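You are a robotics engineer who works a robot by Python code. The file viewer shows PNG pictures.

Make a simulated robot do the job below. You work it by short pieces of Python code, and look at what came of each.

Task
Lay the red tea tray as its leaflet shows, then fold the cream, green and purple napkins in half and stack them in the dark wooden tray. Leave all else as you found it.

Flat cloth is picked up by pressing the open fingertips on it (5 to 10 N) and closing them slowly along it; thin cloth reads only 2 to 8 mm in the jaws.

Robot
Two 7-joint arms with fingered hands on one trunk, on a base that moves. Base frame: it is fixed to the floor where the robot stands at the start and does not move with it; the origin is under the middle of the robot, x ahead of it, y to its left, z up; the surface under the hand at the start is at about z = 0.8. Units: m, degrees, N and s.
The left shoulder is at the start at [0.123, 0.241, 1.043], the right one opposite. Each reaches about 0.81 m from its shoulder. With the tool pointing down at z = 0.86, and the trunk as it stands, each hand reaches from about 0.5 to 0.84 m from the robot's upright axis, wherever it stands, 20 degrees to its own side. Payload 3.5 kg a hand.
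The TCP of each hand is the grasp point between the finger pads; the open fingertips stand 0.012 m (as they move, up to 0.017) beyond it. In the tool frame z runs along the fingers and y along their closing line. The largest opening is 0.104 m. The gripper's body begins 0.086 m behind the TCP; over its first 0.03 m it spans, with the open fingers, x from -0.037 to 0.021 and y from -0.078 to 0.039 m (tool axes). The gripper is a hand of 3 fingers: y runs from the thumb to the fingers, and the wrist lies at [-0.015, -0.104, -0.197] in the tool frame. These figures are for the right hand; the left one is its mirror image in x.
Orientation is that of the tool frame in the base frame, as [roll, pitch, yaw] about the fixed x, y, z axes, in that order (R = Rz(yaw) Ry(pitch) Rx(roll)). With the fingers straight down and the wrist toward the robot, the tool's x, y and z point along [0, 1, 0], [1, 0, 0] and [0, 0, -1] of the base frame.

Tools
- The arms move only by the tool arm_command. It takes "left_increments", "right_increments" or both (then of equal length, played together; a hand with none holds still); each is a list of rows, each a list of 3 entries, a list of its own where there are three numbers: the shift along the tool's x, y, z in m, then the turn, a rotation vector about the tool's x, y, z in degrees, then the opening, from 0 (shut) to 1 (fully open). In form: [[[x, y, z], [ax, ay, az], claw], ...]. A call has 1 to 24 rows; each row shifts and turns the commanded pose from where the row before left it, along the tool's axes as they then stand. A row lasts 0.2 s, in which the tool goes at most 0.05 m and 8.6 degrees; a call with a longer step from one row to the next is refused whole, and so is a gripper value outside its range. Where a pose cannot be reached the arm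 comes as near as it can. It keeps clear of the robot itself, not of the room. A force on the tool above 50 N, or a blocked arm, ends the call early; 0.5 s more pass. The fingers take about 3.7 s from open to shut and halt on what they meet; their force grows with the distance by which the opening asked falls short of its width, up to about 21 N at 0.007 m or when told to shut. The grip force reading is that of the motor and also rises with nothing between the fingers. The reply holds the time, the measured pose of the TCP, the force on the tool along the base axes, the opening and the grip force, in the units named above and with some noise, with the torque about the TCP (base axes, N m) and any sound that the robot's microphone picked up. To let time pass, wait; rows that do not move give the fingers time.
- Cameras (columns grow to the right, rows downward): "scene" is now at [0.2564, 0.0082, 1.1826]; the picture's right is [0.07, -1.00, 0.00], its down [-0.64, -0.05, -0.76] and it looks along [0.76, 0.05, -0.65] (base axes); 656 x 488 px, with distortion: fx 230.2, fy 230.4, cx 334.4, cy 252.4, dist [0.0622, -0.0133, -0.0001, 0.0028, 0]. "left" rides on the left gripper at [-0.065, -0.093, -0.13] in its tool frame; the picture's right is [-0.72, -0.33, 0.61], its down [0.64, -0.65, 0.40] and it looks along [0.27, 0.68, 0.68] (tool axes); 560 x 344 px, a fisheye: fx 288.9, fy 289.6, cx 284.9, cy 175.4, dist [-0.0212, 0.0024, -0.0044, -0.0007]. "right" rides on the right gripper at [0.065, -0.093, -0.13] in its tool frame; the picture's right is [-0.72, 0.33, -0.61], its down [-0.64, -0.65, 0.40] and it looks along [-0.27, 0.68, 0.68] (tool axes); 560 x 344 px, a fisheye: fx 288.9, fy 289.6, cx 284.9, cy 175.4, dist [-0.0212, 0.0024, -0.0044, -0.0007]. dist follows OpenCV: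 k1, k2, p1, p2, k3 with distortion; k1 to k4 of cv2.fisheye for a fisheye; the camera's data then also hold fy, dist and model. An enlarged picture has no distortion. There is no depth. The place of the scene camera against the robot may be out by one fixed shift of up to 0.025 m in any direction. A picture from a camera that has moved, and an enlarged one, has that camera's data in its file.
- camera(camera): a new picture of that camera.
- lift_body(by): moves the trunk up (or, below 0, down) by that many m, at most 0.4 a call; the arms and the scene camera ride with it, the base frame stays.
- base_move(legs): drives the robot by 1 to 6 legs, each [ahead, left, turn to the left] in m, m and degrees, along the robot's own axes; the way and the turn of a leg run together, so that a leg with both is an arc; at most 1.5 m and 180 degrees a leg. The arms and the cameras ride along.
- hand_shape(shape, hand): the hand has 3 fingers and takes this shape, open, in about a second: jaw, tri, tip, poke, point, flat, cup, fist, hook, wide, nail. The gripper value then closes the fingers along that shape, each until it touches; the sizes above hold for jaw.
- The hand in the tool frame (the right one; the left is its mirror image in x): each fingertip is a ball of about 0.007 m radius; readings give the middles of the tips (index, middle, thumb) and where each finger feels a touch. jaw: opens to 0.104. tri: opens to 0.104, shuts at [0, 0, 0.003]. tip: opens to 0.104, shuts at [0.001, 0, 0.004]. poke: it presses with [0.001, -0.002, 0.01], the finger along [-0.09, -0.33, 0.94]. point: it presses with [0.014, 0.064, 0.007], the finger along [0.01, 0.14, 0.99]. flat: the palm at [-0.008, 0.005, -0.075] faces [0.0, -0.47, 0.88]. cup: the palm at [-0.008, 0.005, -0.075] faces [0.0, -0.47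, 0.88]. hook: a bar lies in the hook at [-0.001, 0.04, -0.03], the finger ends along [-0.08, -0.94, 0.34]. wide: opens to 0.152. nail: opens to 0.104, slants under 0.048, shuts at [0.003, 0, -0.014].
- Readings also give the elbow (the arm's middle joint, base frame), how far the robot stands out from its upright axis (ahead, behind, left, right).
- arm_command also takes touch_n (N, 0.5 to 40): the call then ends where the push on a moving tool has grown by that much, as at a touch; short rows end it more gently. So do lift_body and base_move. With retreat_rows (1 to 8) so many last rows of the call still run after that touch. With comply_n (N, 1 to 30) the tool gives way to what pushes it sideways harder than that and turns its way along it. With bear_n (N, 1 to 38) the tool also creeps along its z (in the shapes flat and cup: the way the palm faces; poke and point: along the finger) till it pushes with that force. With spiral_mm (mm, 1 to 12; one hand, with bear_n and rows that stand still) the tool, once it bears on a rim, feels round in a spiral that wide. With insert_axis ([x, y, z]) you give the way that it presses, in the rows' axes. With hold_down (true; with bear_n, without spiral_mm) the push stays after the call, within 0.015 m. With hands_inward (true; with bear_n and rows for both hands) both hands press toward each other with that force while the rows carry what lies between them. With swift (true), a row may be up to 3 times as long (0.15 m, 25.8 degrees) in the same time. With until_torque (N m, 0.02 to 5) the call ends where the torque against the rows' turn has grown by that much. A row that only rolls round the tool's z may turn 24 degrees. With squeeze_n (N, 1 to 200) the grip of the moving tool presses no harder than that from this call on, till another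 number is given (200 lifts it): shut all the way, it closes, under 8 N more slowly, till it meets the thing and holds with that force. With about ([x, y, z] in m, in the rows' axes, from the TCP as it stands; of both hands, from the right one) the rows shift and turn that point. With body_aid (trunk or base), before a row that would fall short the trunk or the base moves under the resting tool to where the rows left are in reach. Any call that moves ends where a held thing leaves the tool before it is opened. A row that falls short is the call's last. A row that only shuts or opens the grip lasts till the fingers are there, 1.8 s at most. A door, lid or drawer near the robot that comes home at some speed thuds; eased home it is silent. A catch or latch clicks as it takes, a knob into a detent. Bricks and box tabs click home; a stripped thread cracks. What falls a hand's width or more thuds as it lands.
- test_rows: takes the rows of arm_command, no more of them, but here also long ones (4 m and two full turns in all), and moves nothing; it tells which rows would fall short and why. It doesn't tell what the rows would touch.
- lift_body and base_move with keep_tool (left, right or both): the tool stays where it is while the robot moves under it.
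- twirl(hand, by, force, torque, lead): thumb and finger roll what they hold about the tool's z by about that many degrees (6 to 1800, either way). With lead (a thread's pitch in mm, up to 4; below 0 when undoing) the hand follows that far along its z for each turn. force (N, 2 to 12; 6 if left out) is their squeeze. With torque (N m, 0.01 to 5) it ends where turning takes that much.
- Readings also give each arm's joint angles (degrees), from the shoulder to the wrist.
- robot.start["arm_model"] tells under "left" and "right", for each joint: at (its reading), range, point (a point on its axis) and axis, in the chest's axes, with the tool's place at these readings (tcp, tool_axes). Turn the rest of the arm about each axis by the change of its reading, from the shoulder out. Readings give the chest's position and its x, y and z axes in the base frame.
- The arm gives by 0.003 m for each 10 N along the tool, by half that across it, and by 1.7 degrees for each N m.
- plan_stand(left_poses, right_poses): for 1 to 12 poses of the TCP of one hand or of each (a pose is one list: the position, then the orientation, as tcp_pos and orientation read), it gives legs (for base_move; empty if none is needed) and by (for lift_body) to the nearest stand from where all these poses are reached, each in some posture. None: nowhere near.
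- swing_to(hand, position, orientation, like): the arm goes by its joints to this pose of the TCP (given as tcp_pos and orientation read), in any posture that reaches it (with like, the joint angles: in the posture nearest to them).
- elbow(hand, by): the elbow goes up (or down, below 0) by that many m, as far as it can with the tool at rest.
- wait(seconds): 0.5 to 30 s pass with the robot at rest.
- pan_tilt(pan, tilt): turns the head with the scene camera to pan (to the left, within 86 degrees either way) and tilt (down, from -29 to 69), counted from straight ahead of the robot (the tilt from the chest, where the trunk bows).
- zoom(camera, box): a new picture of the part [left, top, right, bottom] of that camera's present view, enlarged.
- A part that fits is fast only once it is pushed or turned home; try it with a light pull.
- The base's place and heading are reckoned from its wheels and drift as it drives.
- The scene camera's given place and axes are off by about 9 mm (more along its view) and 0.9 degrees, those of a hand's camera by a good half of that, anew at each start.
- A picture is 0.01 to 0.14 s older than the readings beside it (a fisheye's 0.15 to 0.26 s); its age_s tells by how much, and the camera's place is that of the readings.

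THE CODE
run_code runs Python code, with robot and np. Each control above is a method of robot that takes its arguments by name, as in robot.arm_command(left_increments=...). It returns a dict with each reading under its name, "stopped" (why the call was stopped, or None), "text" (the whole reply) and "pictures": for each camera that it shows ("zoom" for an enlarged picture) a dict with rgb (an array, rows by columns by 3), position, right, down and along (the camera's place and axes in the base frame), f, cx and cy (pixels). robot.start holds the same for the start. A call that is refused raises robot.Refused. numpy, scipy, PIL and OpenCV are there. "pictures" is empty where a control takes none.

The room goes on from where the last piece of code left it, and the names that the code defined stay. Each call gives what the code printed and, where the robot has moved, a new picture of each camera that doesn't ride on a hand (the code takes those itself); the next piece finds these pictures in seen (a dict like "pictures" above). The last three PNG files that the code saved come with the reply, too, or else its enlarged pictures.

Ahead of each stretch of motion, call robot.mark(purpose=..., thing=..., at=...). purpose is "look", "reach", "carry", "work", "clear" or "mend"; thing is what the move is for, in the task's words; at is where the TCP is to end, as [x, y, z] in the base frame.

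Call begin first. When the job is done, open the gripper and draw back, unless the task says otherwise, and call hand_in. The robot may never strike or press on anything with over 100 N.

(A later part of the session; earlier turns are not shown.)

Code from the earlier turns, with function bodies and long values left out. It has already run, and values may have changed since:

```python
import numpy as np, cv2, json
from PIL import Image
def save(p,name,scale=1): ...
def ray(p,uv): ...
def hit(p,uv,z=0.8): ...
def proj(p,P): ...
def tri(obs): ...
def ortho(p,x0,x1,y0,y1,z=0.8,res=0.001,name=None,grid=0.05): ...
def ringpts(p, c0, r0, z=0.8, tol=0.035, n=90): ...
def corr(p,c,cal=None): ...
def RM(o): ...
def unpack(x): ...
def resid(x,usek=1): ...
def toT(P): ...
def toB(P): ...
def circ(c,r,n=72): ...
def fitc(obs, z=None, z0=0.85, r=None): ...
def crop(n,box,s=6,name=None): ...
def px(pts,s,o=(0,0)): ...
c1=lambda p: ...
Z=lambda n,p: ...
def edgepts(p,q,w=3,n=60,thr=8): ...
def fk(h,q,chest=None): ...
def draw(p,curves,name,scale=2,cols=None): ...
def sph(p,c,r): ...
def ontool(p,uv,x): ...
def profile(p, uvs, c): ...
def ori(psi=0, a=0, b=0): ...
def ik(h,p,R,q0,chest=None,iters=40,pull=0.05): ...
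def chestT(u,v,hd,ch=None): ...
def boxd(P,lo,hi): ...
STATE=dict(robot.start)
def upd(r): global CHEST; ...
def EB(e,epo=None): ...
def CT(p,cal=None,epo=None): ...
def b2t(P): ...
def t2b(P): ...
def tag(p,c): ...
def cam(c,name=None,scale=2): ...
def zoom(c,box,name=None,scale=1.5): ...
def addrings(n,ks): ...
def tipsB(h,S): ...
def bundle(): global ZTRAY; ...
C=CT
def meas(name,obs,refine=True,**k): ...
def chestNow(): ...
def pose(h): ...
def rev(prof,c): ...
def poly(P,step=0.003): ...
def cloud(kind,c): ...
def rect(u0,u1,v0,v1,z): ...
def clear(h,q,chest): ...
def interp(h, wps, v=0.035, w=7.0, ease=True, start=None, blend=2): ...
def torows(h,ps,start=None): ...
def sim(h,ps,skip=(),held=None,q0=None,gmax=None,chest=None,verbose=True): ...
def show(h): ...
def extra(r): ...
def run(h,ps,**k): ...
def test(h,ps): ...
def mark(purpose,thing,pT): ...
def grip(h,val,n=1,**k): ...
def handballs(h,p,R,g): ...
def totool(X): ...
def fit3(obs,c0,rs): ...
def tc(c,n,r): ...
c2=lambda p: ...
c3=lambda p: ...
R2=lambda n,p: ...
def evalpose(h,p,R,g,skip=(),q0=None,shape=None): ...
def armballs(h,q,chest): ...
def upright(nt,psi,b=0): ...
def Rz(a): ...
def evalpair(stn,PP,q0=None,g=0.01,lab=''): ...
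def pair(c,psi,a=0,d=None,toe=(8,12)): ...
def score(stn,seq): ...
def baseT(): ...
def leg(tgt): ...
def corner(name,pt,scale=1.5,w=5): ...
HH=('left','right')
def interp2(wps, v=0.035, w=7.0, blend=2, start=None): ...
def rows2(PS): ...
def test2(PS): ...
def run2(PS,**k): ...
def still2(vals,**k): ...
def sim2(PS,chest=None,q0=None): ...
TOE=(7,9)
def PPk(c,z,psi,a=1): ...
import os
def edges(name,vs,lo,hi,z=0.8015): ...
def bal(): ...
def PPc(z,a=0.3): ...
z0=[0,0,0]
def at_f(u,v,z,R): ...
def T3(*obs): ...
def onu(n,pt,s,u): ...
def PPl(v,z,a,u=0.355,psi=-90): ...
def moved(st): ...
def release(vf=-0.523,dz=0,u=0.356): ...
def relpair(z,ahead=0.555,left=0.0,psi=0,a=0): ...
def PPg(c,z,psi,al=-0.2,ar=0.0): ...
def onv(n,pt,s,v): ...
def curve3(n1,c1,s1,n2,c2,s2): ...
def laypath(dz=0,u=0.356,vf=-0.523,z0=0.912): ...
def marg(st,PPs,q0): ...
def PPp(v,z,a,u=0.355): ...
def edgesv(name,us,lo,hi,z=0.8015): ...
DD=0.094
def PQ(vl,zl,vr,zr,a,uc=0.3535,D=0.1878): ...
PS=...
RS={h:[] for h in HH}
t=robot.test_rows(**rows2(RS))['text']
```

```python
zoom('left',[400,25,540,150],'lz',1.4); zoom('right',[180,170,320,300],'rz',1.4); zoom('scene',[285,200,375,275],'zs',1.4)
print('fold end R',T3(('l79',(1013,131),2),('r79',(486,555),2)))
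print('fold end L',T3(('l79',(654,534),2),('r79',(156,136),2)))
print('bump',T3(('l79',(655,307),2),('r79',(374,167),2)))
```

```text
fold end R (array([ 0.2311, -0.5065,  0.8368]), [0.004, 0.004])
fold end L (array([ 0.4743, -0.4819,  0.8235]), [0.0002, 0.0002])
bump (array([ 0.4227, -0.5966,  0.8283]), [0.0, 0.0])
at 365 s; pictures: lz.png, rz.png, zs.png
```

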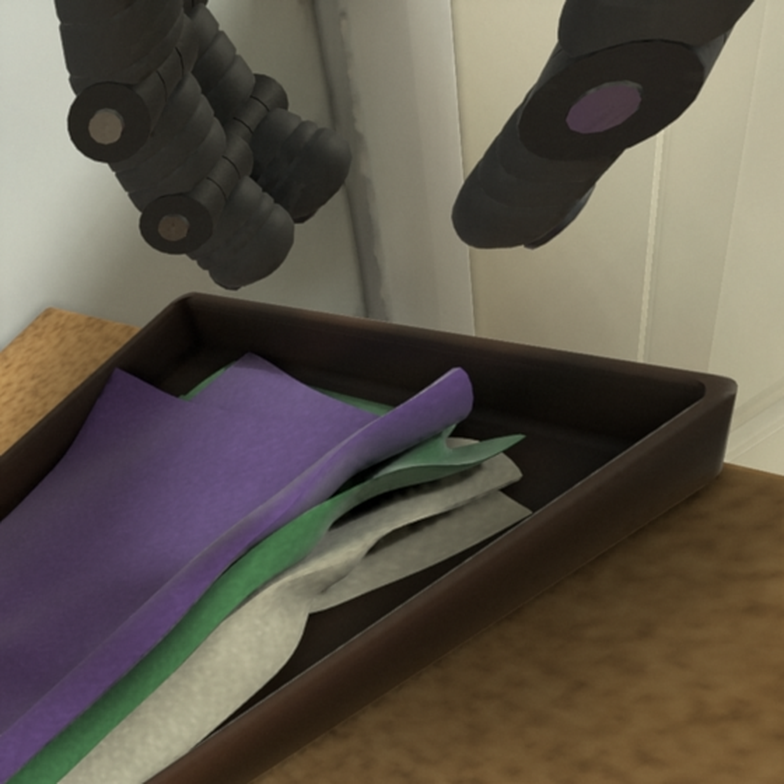

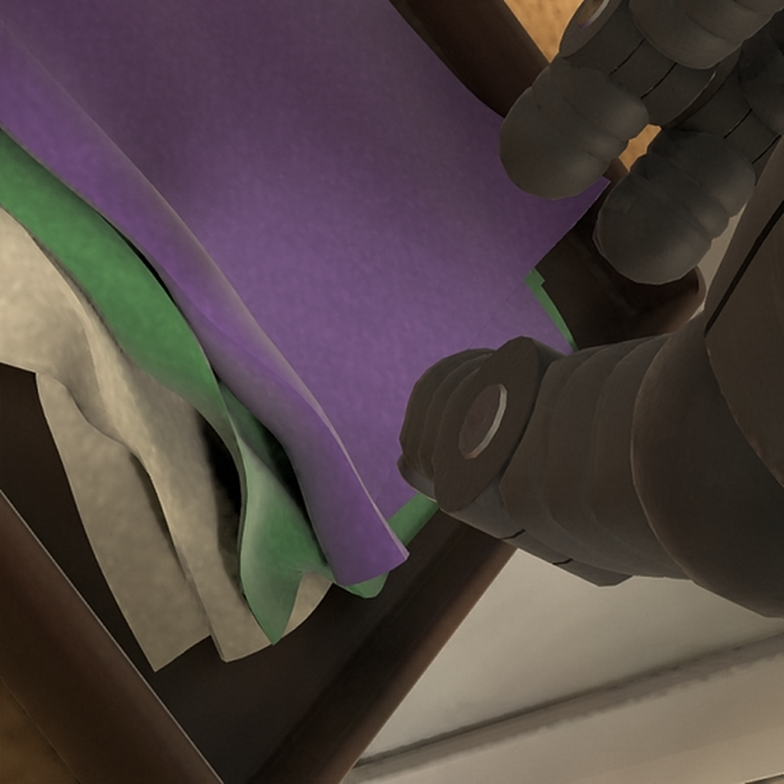

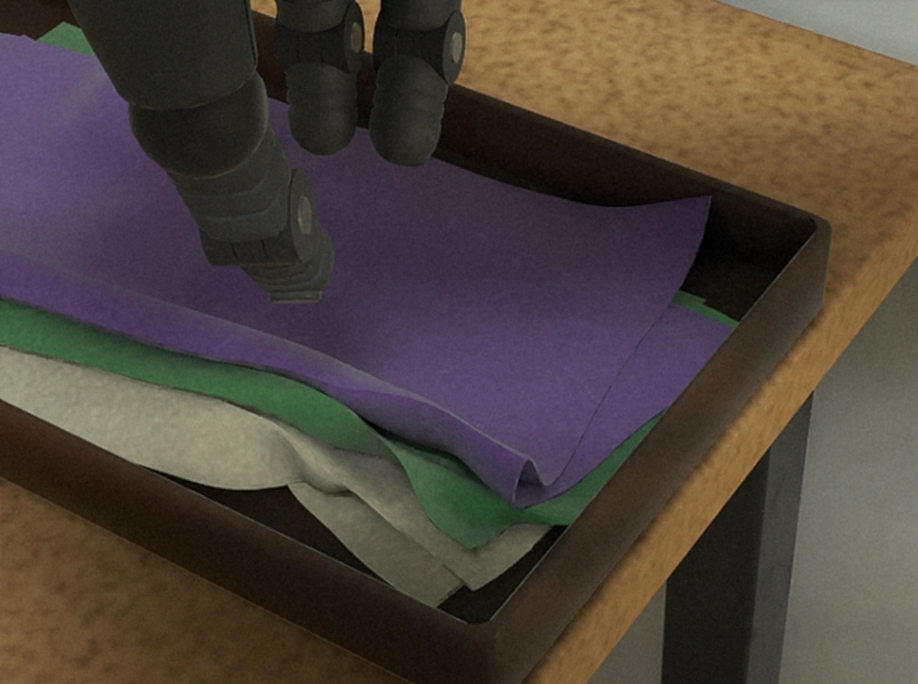

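```python
print('cross',T3(('lz',(181,398),1.4),('rz',(524,283),1.4),('zs',(670,305),1.4)))
print('top corner',T3(('lz',(117,367),1.4),('rz',(612,180),1.4),('zs',(711,195),1.4)))
print('low corner',T3(('lz',(250,352),1.4),('rz',(571,350),1.4)))
print('loop',T3(('lz',(462,368),1.4),('rz',(409,553),1.4),('zs',(528,457),1.4)))
h='right'; Rs=ori(-73,-18); gS=0.85; ft=np.array([-0.0025,gS*0.104/2+0.007,0.0035])
def at_f(u,v,z,R): return np.array([u,v,z])-R@ft
ps=interp(h,[(at_f(0.273,-0.575,0.865,Rs),Rs,gS,0.015),(at_f(0.273,-0.582,0.828,Rs),Rs,gS,0.01)],w=3)
sim(h,ps); t=robot.test_rows(right_increments=torows(h,ps))['text']; print(t,len(ps))
```

```text
cross (array([ 0.2416, -0.6055,  0.806 ]), [0.0018, 0.0013, 0.0005])
top corner (array([ 0.2462, -0.6332,  0.8201]), [0.0011, 0.0011, 0.0008])
low corner (array([ 0.2283, -0.585 ,  0.8221]), [0.0003, 0.0003])
loop (array([ 0.2281, -0.5146,  0.8332]), [0.0012, 0.0012, 0.0011])
right 14 rows; ikerr 0.0000 q_end [ 112    1  -95   64 -102   85 -100] qmin [ 112    0  -95   64 -121   85 -101] qmax [ 118    1  -91   88 -101   99  -80] 
   {'table': (0.0215, 13), 'woodrim': (0.0313, 13)}
every row is in reach
right fingertips at the last pose, as now bent (base frame): [[0.469, -0.395, 0.837], [0.455, -0.405, 0.837], [0.441, -0.372, 0.849]] 14
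at 365 s; pictures: scene
```

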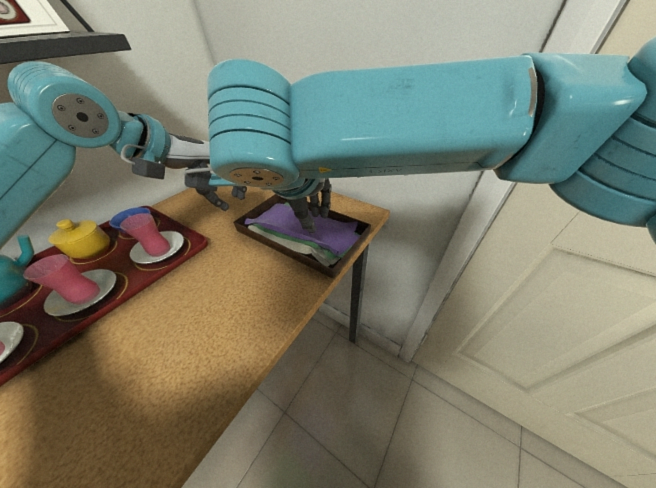

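```python
ps=interp(h,[(at_f(0.270,-0.575,0.865,Rs),Rs,gS,0.015),(at_f(0.270,-0.583,0.826,Rs),Rs,gS,0.01)],w=3)
mark('work','purple napkin',at_f(0.26,-0.548,0.818,Rs))
run(h,ps); print(STATE['right_fingertips'])
r=grip(h,gS,5,bear_n=2.5)
p,R=pose(h); print('tip',(p+R@ft).round(4))
zoom('left',[380,10,540,150],'lz0',1.2)
dS=np.array([-0.28,0.96,0])
rows=[[(R.T@(dS*0.005+[0,0,0.0006])).tolist(),z0,gS]]*3+[[z0,z0,gS]]
r=upd(robot.arm_command(right_increments=rows)); extra(r); show(h); p,R=pose(h); print('tip',(p+R@ft).round(4))
zoom('left',[380,10,540,150],'lz',1.2); zoom('scene',[285,200,375,275],'zs',1.2)
```

```text
> right joints allow a turn about the tool's z of: [40.0, -60.0]
right T [ 0.2579 -0.5366  0.8446] z [-0.087  0.297 -0.951] y [ 0.278 -0.909 -0.309] F [-1.7, 0.3, -0.6] gap 0.0902 gf 0.1 q [107.0, 2.0, -86.7, 65.2, -109.5, 89.3, -101.3] elb [-0.048 -0.506  1.049] clr [0.261 0.455 0.14  0.102] stop None
[[0.0057, 0.0514, 0.0038], [-0.0107, 0.0516, 0.0041], [-0.0005, -0.0528, 0.0024]]
  > left_mean force: [-0.22, 0.74, -2.0] | right_mean force: [-1.26, 0.44, -0.48] | right joints allow a turn about the tool's z of: [40.0, -60.0]
right T [ 0.2576 -0.5349  0.8375] z [-0.087  0.297 -0.951] y [ 0.278 -0.909 -0.309] F [-1.3, 0.4, 0.0] gap 0.0902 gf 0.1 q [106.3, 2.1, -87.2, 65.7, -109.9, 88.8, -100.7] elb [-0.048 -0.506  1.046] clr [0.265 0.456 0.141 0.094] stop None
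  tips [[0.0057, 0.0514, 0.0038], [-0.0107, 0.0516, 0.0041], [-0.0005, -0.0528, 0.0024]]
tip [ 0.2692 -0.5812  0.8183]
  > right joints allow a turn about the tool's z of: [40.0, -60.0]
right T [ 0.2531 -0.5206  0.8398] z [-0.085  0.297 -0.951] y [ 0.279 -0.909 -0.309] F [-1.2, 0.4, -0.4] gap 0.0902 gf 0.1 q [106.5, 3.0, -87.1, 70.1, -109.8, 90.1, -97.4] elb [-0.052 -0.509  1.047] clr [0.268 0.46  0.155 0.097] stop None
tip [ 0.2646 -0.5668  0.8206]
at 371 s; pictures: scene, lz0.png, lz.png, zs.png
```

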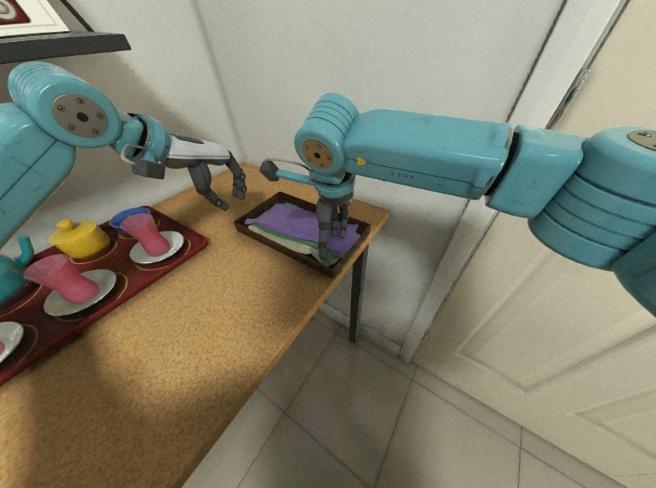

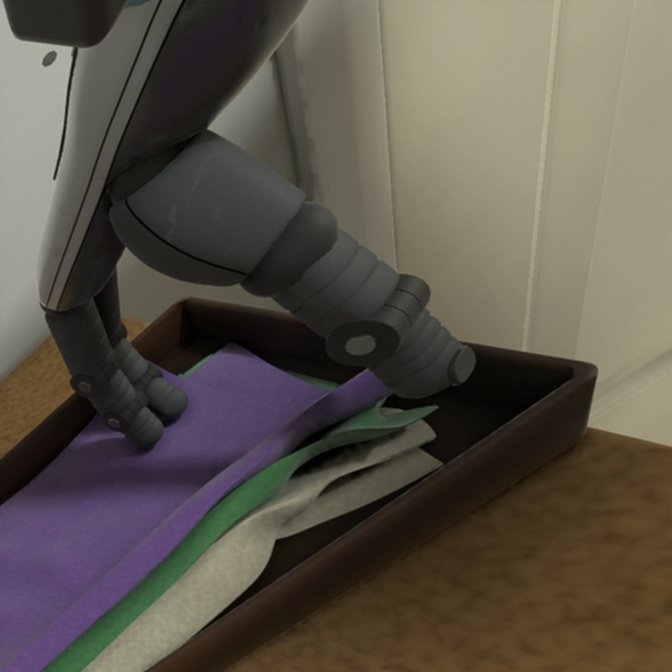

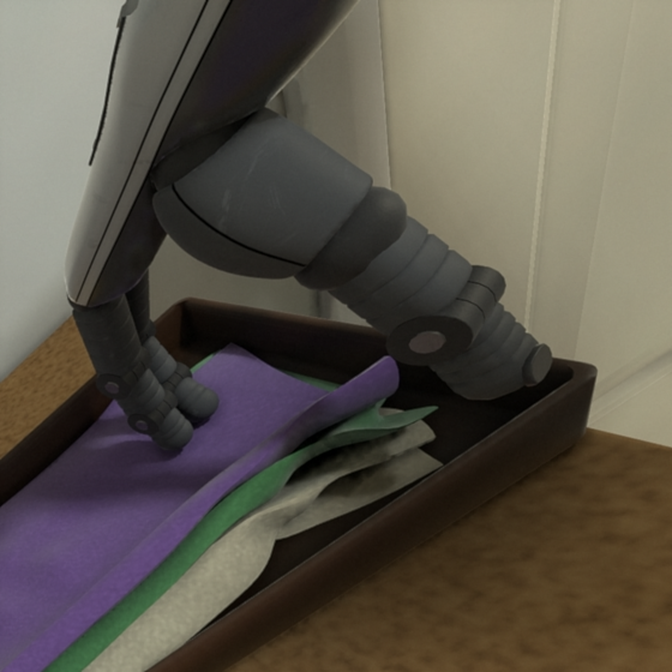

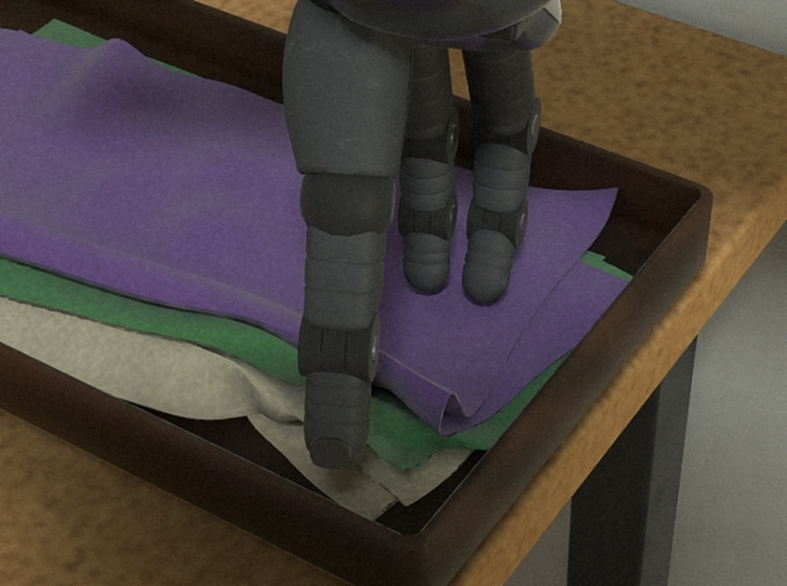

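```python
p,R=pose(h)
print('top corner',hit(C('zs'),px([(618,188)],1.2),0.817).round(4))
rows=[[(R.T@np.array([0,0,-0.0035])).tolist(),z0,gS],[z0,z0,gS]]+[[(R.T@(dS*0.005)).tolist(),z0,gS]]*4+[[z0,z0,gS]]
r=upd(robot.arm_command(right_increments=rows)); extra(r); show(h); p,R=pose(h); print('tip',(p+R@ft).round(4))
zoom('left',[380,10,540,150],'lz',1.2); zoom('scene',[285,200,375,275],'zs',1.4); zoom('right',[180,130,340,290],'rz',1.2)
```

```text
top corner [[ 0.2407 -0.6301  0.817 ]]
  > right joints allow a turn about the tool's z of: [50.0, -60.0]
right T [ 0.2479 -0.5008  0.8365] z [-0.085  0.297 -0.951] y [ 0.279 -0.909 -0.309] F [-0.3, 0.6, 0.2] gap 0.0898 gf 0.1 q [106.2, 3.7, -87.4, 75.4, -110.0, 91.2, -93.0] elb [-0.055 -0.511  1.045] clr [0.274 0.466 0.175 0.094] stop None
tip [ 0.2595 -0.5471  0.8173]
at 372 s; pictures: scene, lz.png, zs.png, rz.png
```

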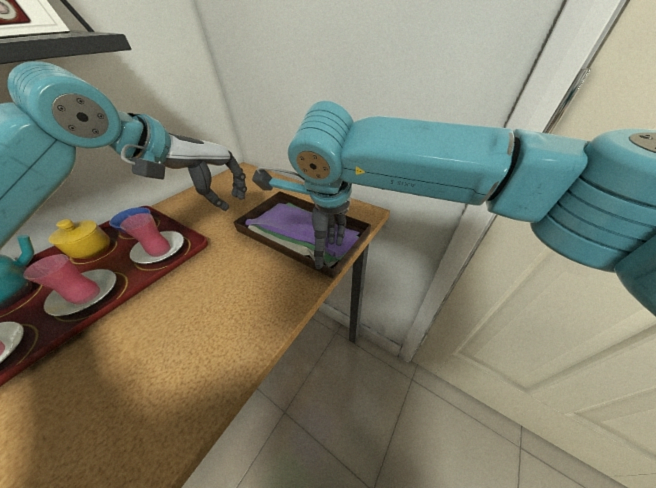

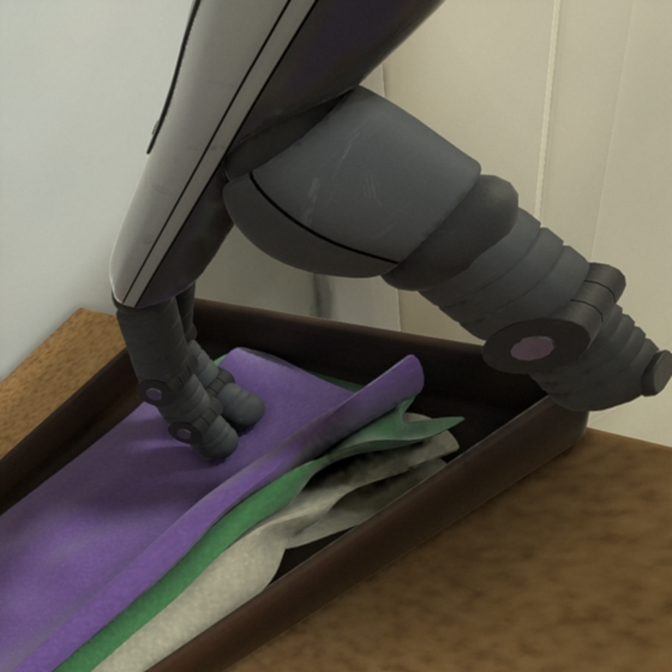

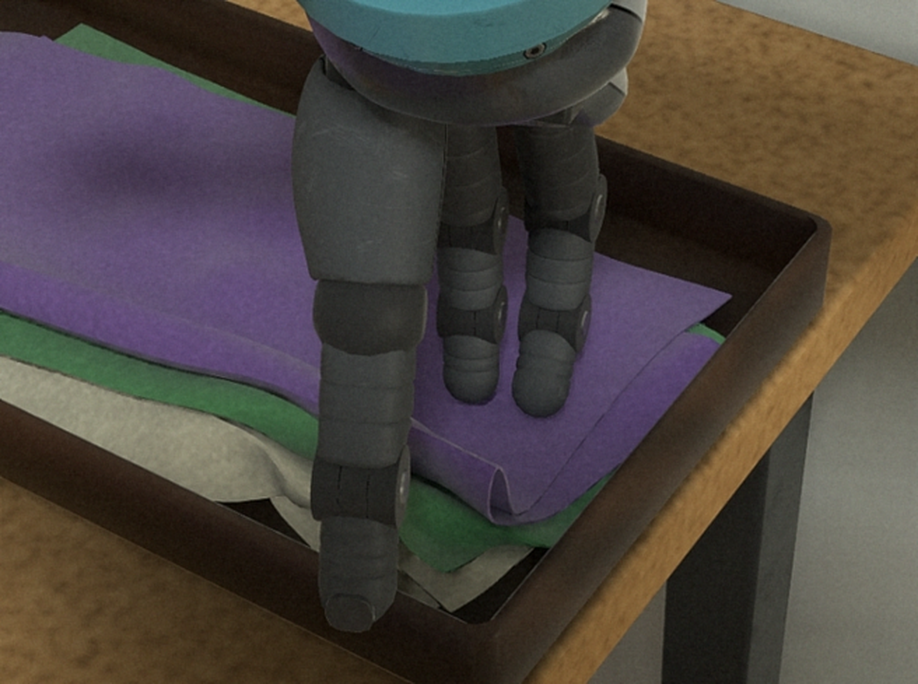

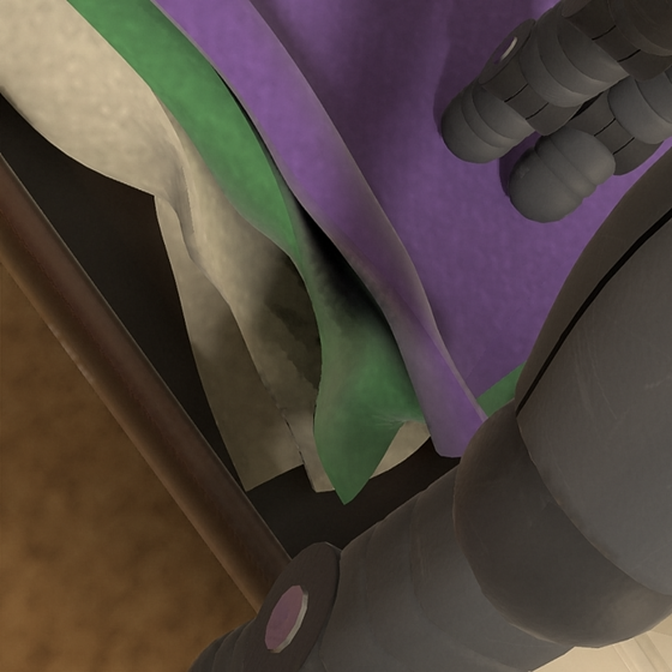

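```python
for z in (0.812,0.816): print(z,'top',hit(C('zs'),px([(732,296)],1.4),z).round(4),'low',hit(C('lz'),px([(238,348)],1.2),z).round(4),'cross',hit(C('zs'),px([(686,331)],1.4),z).round(4),'green',hit(C('zs'),px([(703,324)],1.4),z).round(4))
cam('left','l80'); zoom('scene',[225,185,375,297],'zs2',1.5)
ortho(C('zs2'),0.19,0.52,-0.66,-0.45,z=0.815,res=0.0004,name='o3',grid=0.05)
```

```text
0.812 top [[ 0.226 -0.61   0.812]] low [[ 0.2233 -0.5904  0.812 ]] cross [[ 0.2294 -0.5921  0.812 ]] green [[ 0.2271 -0.5967  0.812 ]]
0.816 top [[ 0.224  -0.6058  0.816 ]] low [[ 0.2262 -0.5859  0.816 ]] cross [[ 0.2274 -0.5882  0.816 ]] green [[ 0.2251 -0.5927  0.816 ]]
at 372 s; pictures: l80.png, zs2.png, o3.png
```

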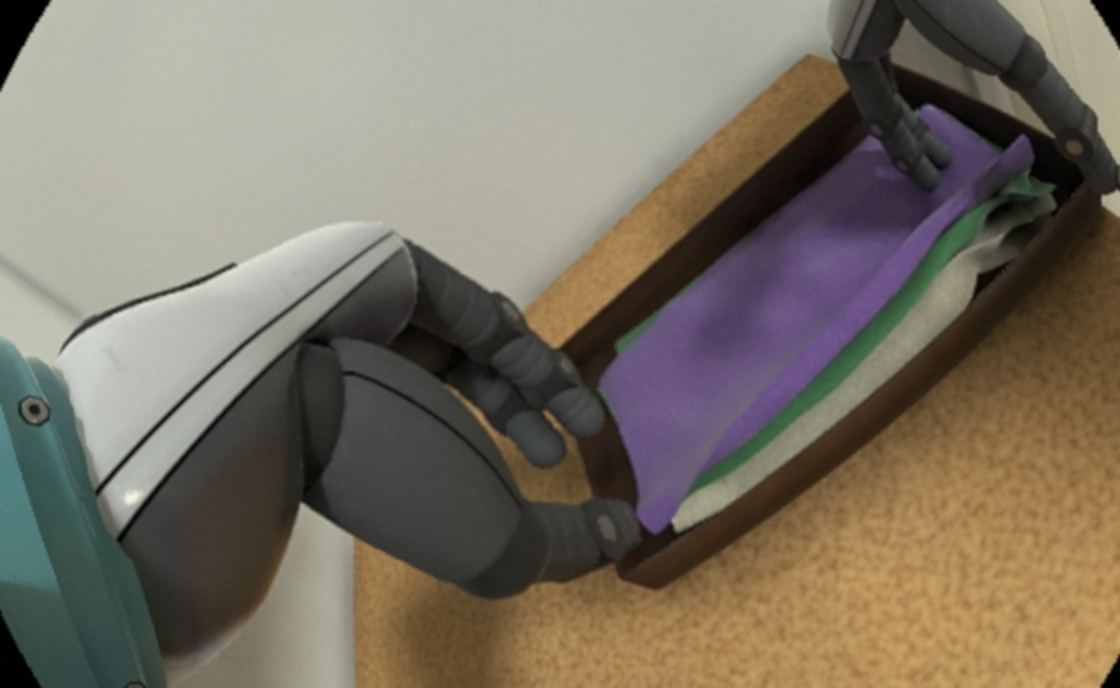

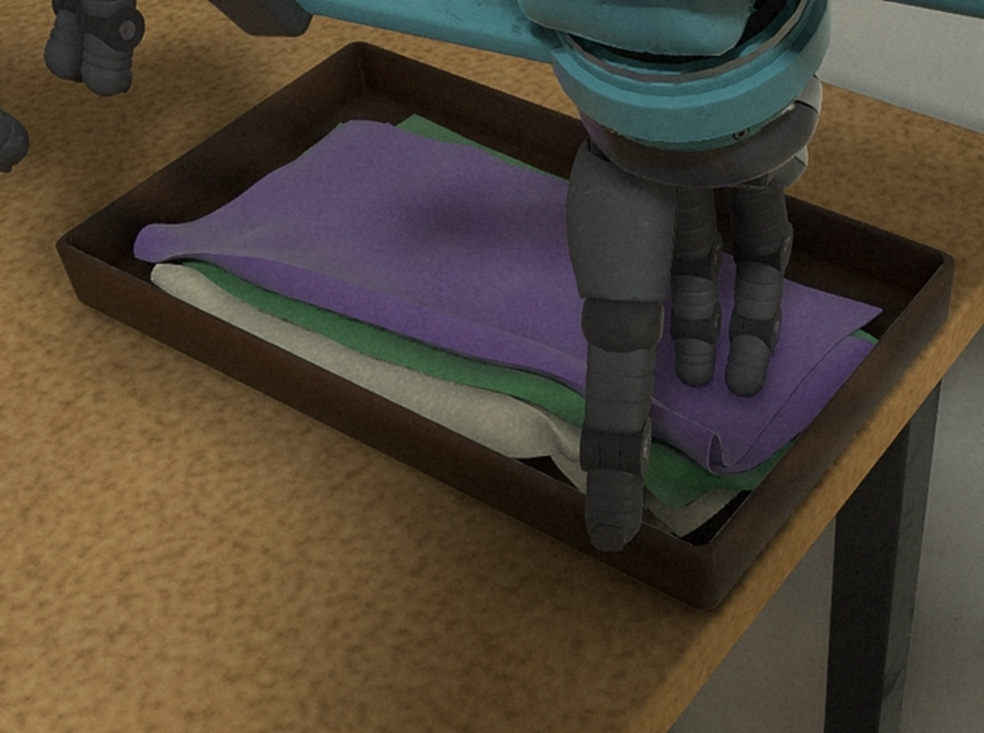

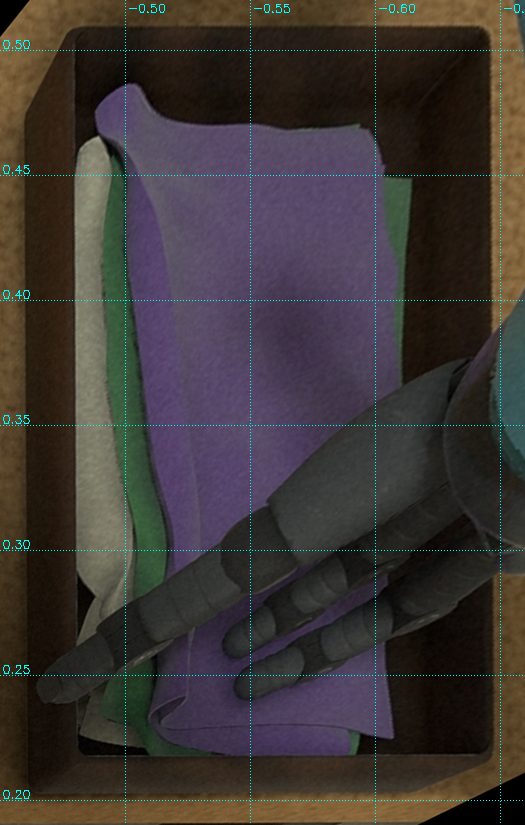

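```python
p,R=pose(h); tg=np.array([0.245,-0.475,0.92])
mark('clear','purple napkin',tg)
ps=interp(h,[(p+[0,0,0.03],R,gS,0.012),(tg,ori(-72,0),1.0,0.018)],w=4); ps+=[ps[-1]]
sim(h,ps); run(h,ps)
zoom('scene',[225,185,375,297],'zs2',1.5); zoom('left',[275,140,365,230],'lz',1.3); zoom('scene',[255,190,305,228],'za',1.3)
```

```text
right 10 rows; ikerr 0.0000 q_end [ 123    2  -95   91 -110   94  -78] qmin [ 107    2  -95   75 -110   91  -93] qmax [ 123    4  -88   91 -106   95  -78] 
   {'table': (0.016, 0), 'woodrim': (0.0293, 0)}
  > right joints allow a turn about the tool's z of: [60.0, -80.0]
right T [ 0.2456 -0.4747  0.9201] z [ 0.003 -0.003 -1.   ] y [ 0.312 -0.95   0.003] F [-0.5, 0.6, -0.2] gap 0.0983 gf 0.2 q [117.1, 2.4, -88.2, 91.0, -115.9, 99.8, -80.2] elb [-0.052 -0.503  1.102] clr [0.273 0.484 0.2   0.188] stop None
at 375 s; pictures: scene, zs2.png, lz.png, za.png
```

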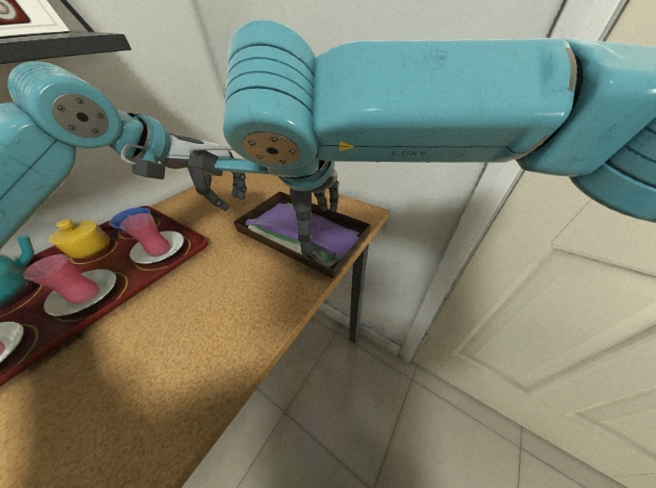

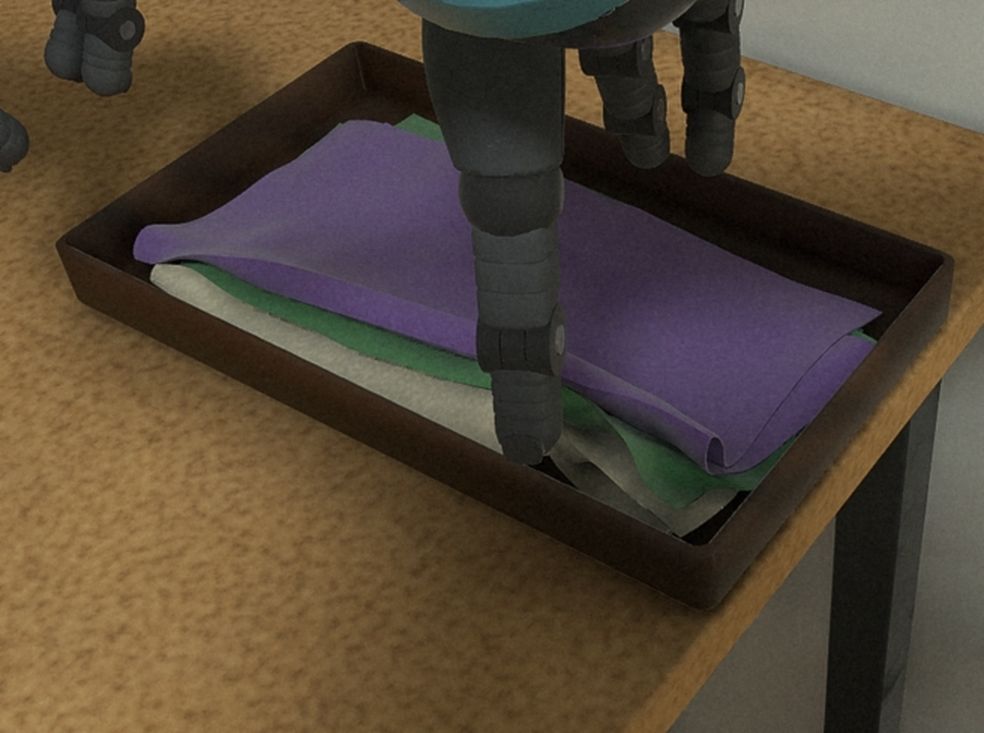

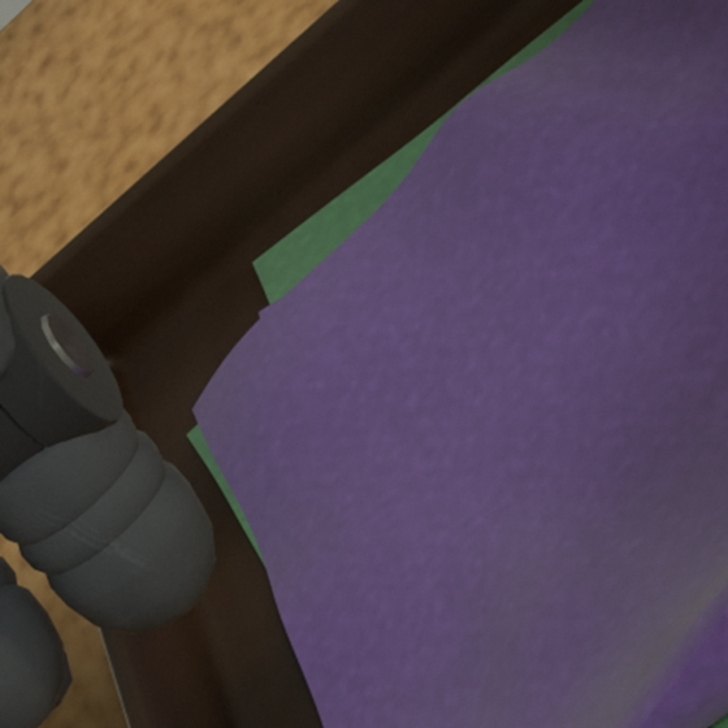

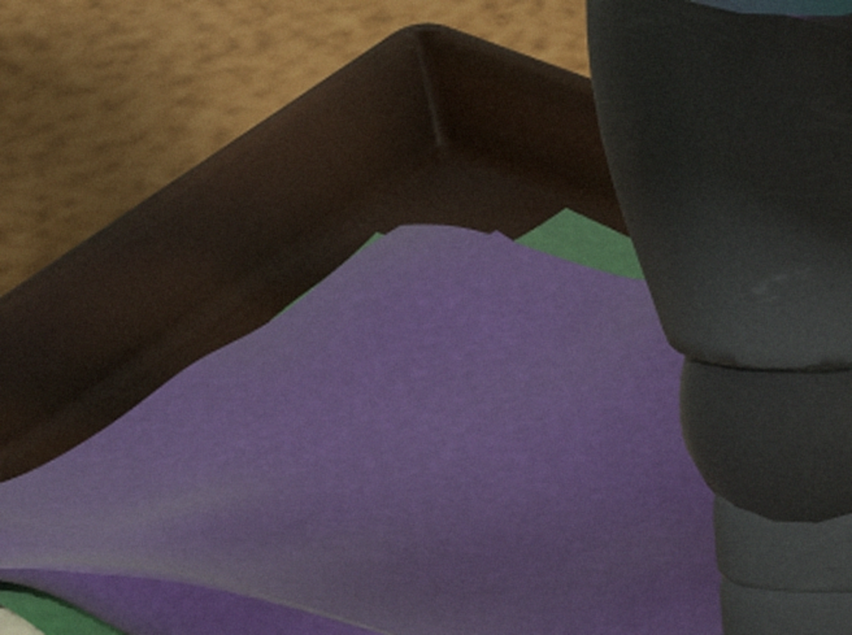

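```python
import inspect
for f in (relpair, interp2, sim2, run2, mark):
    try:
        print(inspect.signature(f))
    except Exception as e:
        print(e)
P=relpair(0.93)
print(P)
PS=interp2([(P,1.0)],v=0.025,w=5)
print(len(PS))
print(sim2(PS))
show()
```

```text
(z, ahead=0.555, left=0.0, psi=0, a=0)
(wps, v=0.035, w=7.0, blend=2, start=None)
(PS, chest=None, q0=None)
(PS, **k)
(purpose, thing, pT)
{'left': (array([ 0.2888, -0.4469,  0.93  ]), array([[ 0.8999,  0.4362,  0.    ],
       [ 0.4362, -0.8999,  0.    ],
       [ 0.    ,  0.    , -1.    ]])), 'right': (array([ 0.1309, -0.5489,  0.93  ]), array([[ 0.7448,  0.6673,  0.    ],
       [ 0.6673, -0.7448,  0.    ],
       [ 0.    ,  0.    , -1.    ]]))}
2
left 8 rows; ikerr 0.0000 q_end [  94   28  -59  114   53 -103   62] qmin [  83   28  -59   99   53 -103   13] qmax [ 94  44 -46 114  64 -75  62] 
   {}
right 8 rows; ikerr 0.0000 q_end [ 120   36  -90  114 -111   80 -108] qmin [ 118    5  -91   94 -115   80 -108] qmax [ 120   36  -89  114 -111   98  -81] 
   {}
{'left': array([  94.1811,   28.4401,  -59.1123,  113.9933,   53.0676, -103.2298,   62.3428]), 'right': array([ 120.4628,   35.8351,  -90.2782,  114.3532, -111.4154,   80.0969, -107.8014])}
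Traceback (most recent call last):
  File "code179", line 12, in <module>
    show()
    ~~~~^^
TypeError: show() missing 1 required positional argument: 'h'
at 375 s; pictures: none, as the robot has not moved
```

```python
mark('clear','purple napkin',P['left'][0])
r=run2(PS)
for h in ('left','right'):
    try: show(h)
    except Exception as e: print(e)
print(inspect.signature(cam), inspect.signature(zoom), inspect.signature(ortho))
```

```text
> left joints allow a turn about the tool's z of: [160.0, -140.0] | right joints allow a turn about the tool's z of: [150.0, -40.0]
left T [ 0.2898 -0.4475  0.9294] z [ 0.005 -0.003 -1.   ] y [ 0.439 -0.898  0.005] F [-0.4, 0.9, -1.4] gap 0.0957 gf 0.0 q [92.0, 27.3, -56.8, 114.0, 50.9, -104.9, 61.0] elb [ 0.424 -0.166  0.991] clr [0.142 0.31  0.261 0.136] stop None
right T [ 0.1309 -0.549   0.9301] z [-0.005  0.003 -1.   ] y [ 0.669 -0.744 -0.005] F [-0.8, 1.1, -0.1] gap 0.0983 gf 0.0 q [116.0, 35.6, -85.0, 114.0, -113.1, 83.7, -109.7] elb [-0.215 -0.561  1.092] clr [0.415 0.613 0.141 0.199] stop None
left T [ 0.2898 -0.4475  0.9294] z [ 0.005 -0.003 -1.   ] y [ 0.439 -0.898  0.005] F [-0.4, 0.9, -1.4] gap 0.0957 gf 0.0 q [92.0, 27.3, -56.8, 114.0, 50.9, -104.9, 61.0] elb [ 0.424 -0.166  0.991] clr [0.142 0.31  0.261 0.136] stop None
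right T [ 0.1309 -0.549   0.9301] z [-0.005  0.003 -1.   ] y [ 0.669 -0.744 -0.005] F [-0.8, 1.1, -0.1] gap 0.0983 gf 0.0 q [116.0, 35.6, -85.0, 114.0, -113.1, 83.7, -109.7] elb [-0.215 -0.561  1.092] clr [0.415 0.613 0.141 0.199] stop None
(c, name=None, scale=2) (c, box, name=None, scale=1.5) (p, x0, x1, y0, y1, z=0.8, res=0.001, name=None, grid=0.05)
at 377 s; pictures: scene
```

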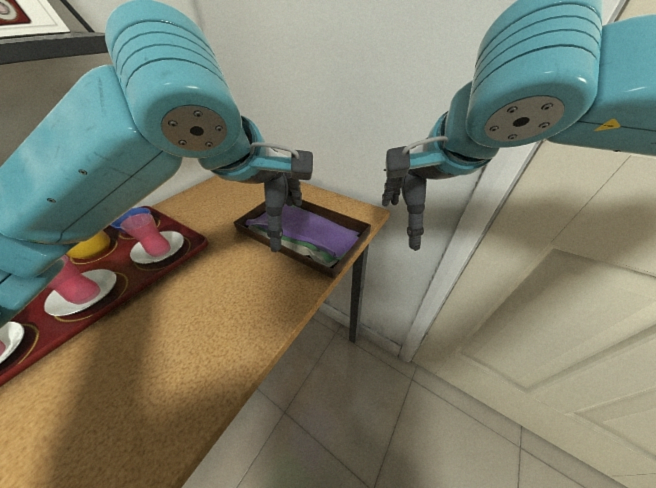

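```python
a=zoom('scene',[215,170,395,305],'z_stack.png')
b=zoom('scene',[0,185,230,390],'z_tray.png')
c=cam('left','z_left.png')
```

```text
at 377 s; pictures: z_stack.png.png, z_tray.png.png, z_left.png.png
```

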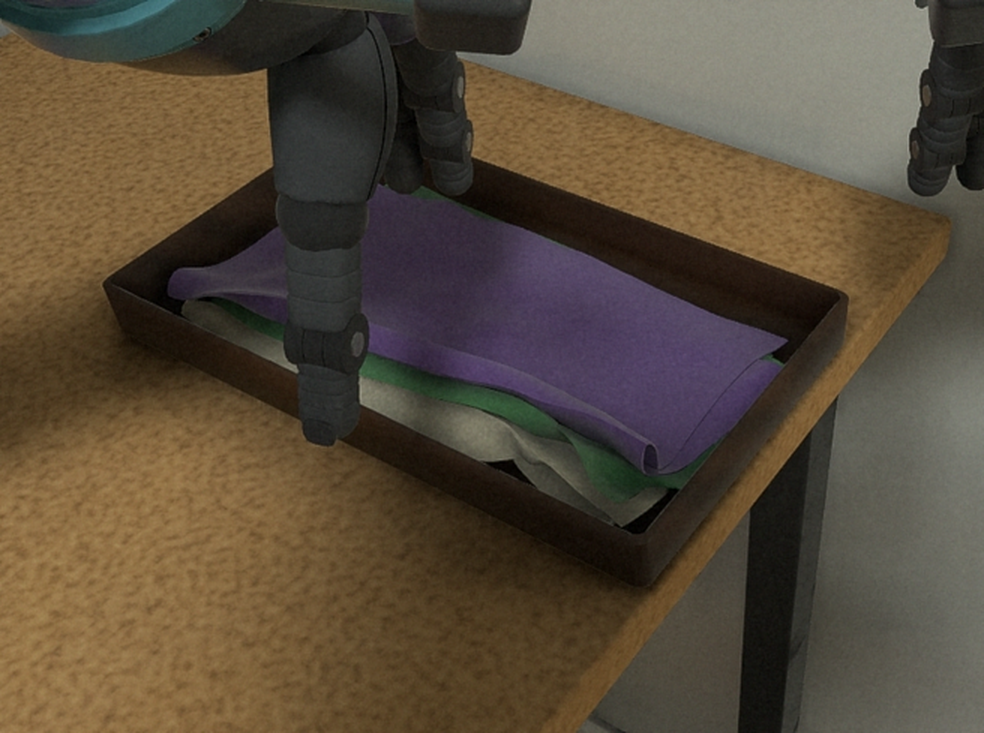

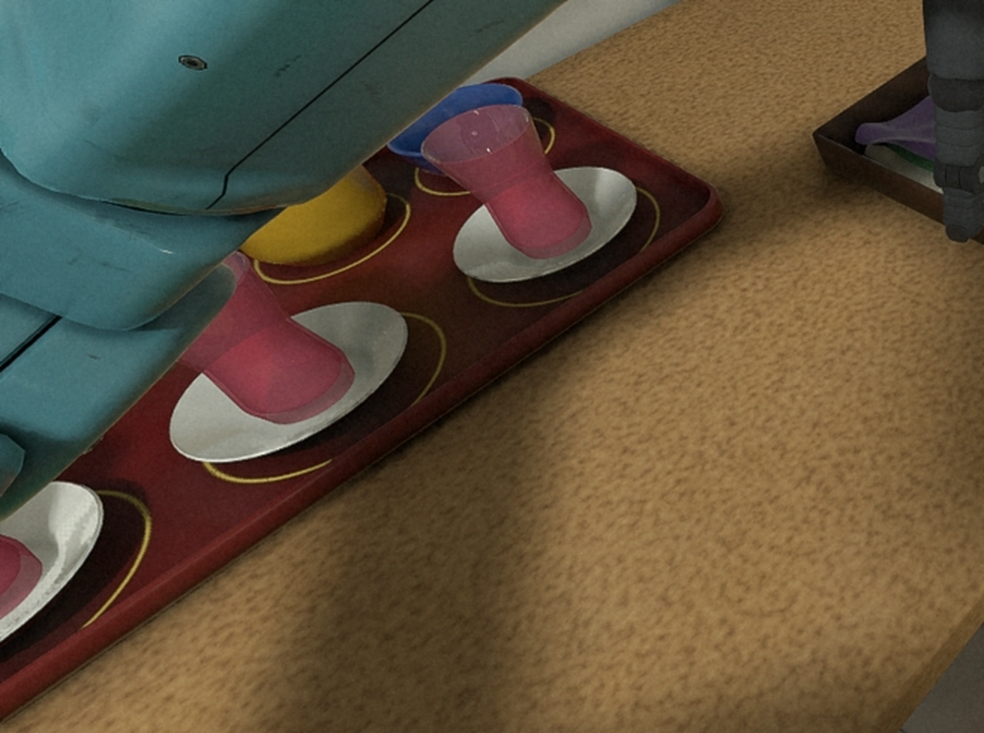

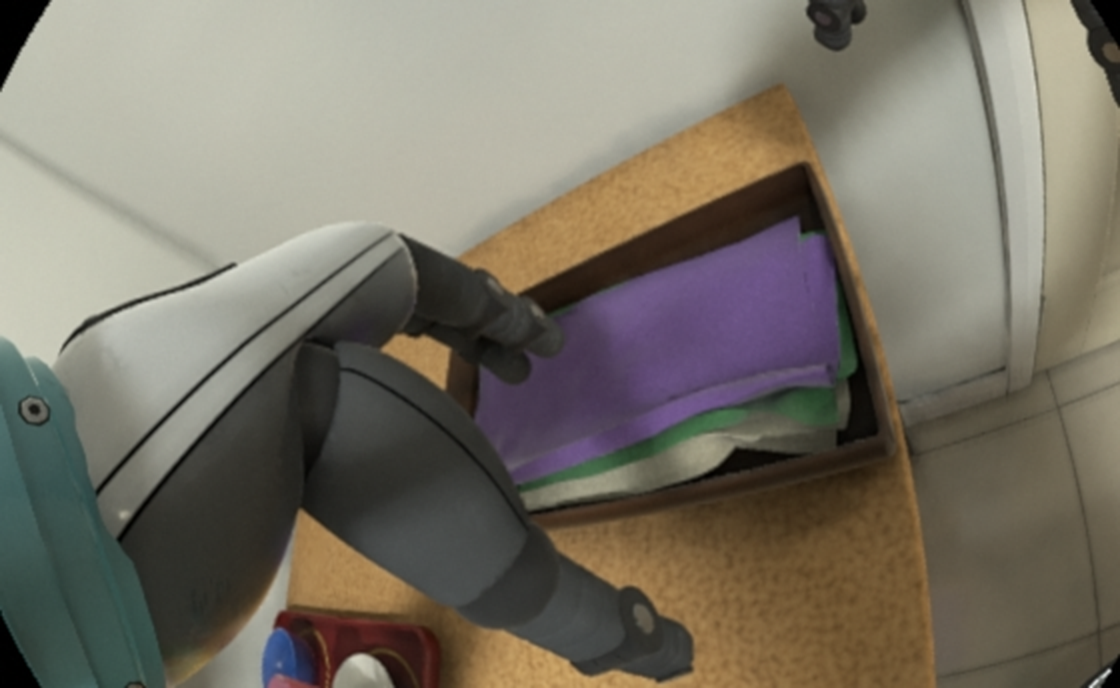

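```python
c=cam('right','z_right')
```

```text
at 377 s; pictures: z_right.png
```

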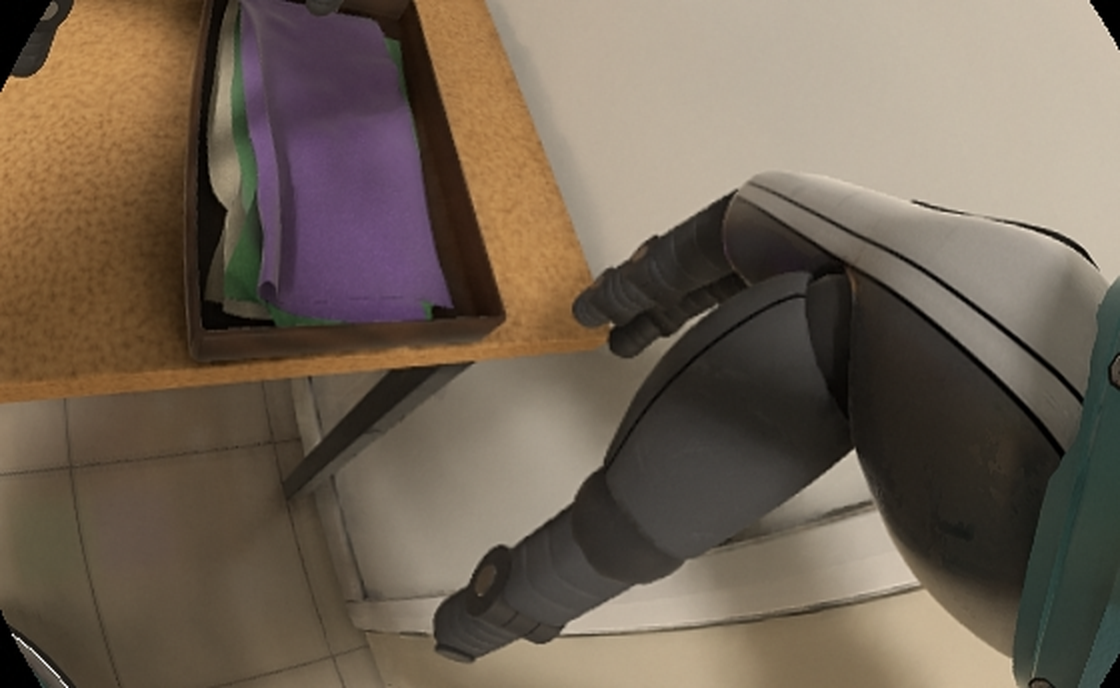

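Request:
hand_in()

```text
Handed in.
```

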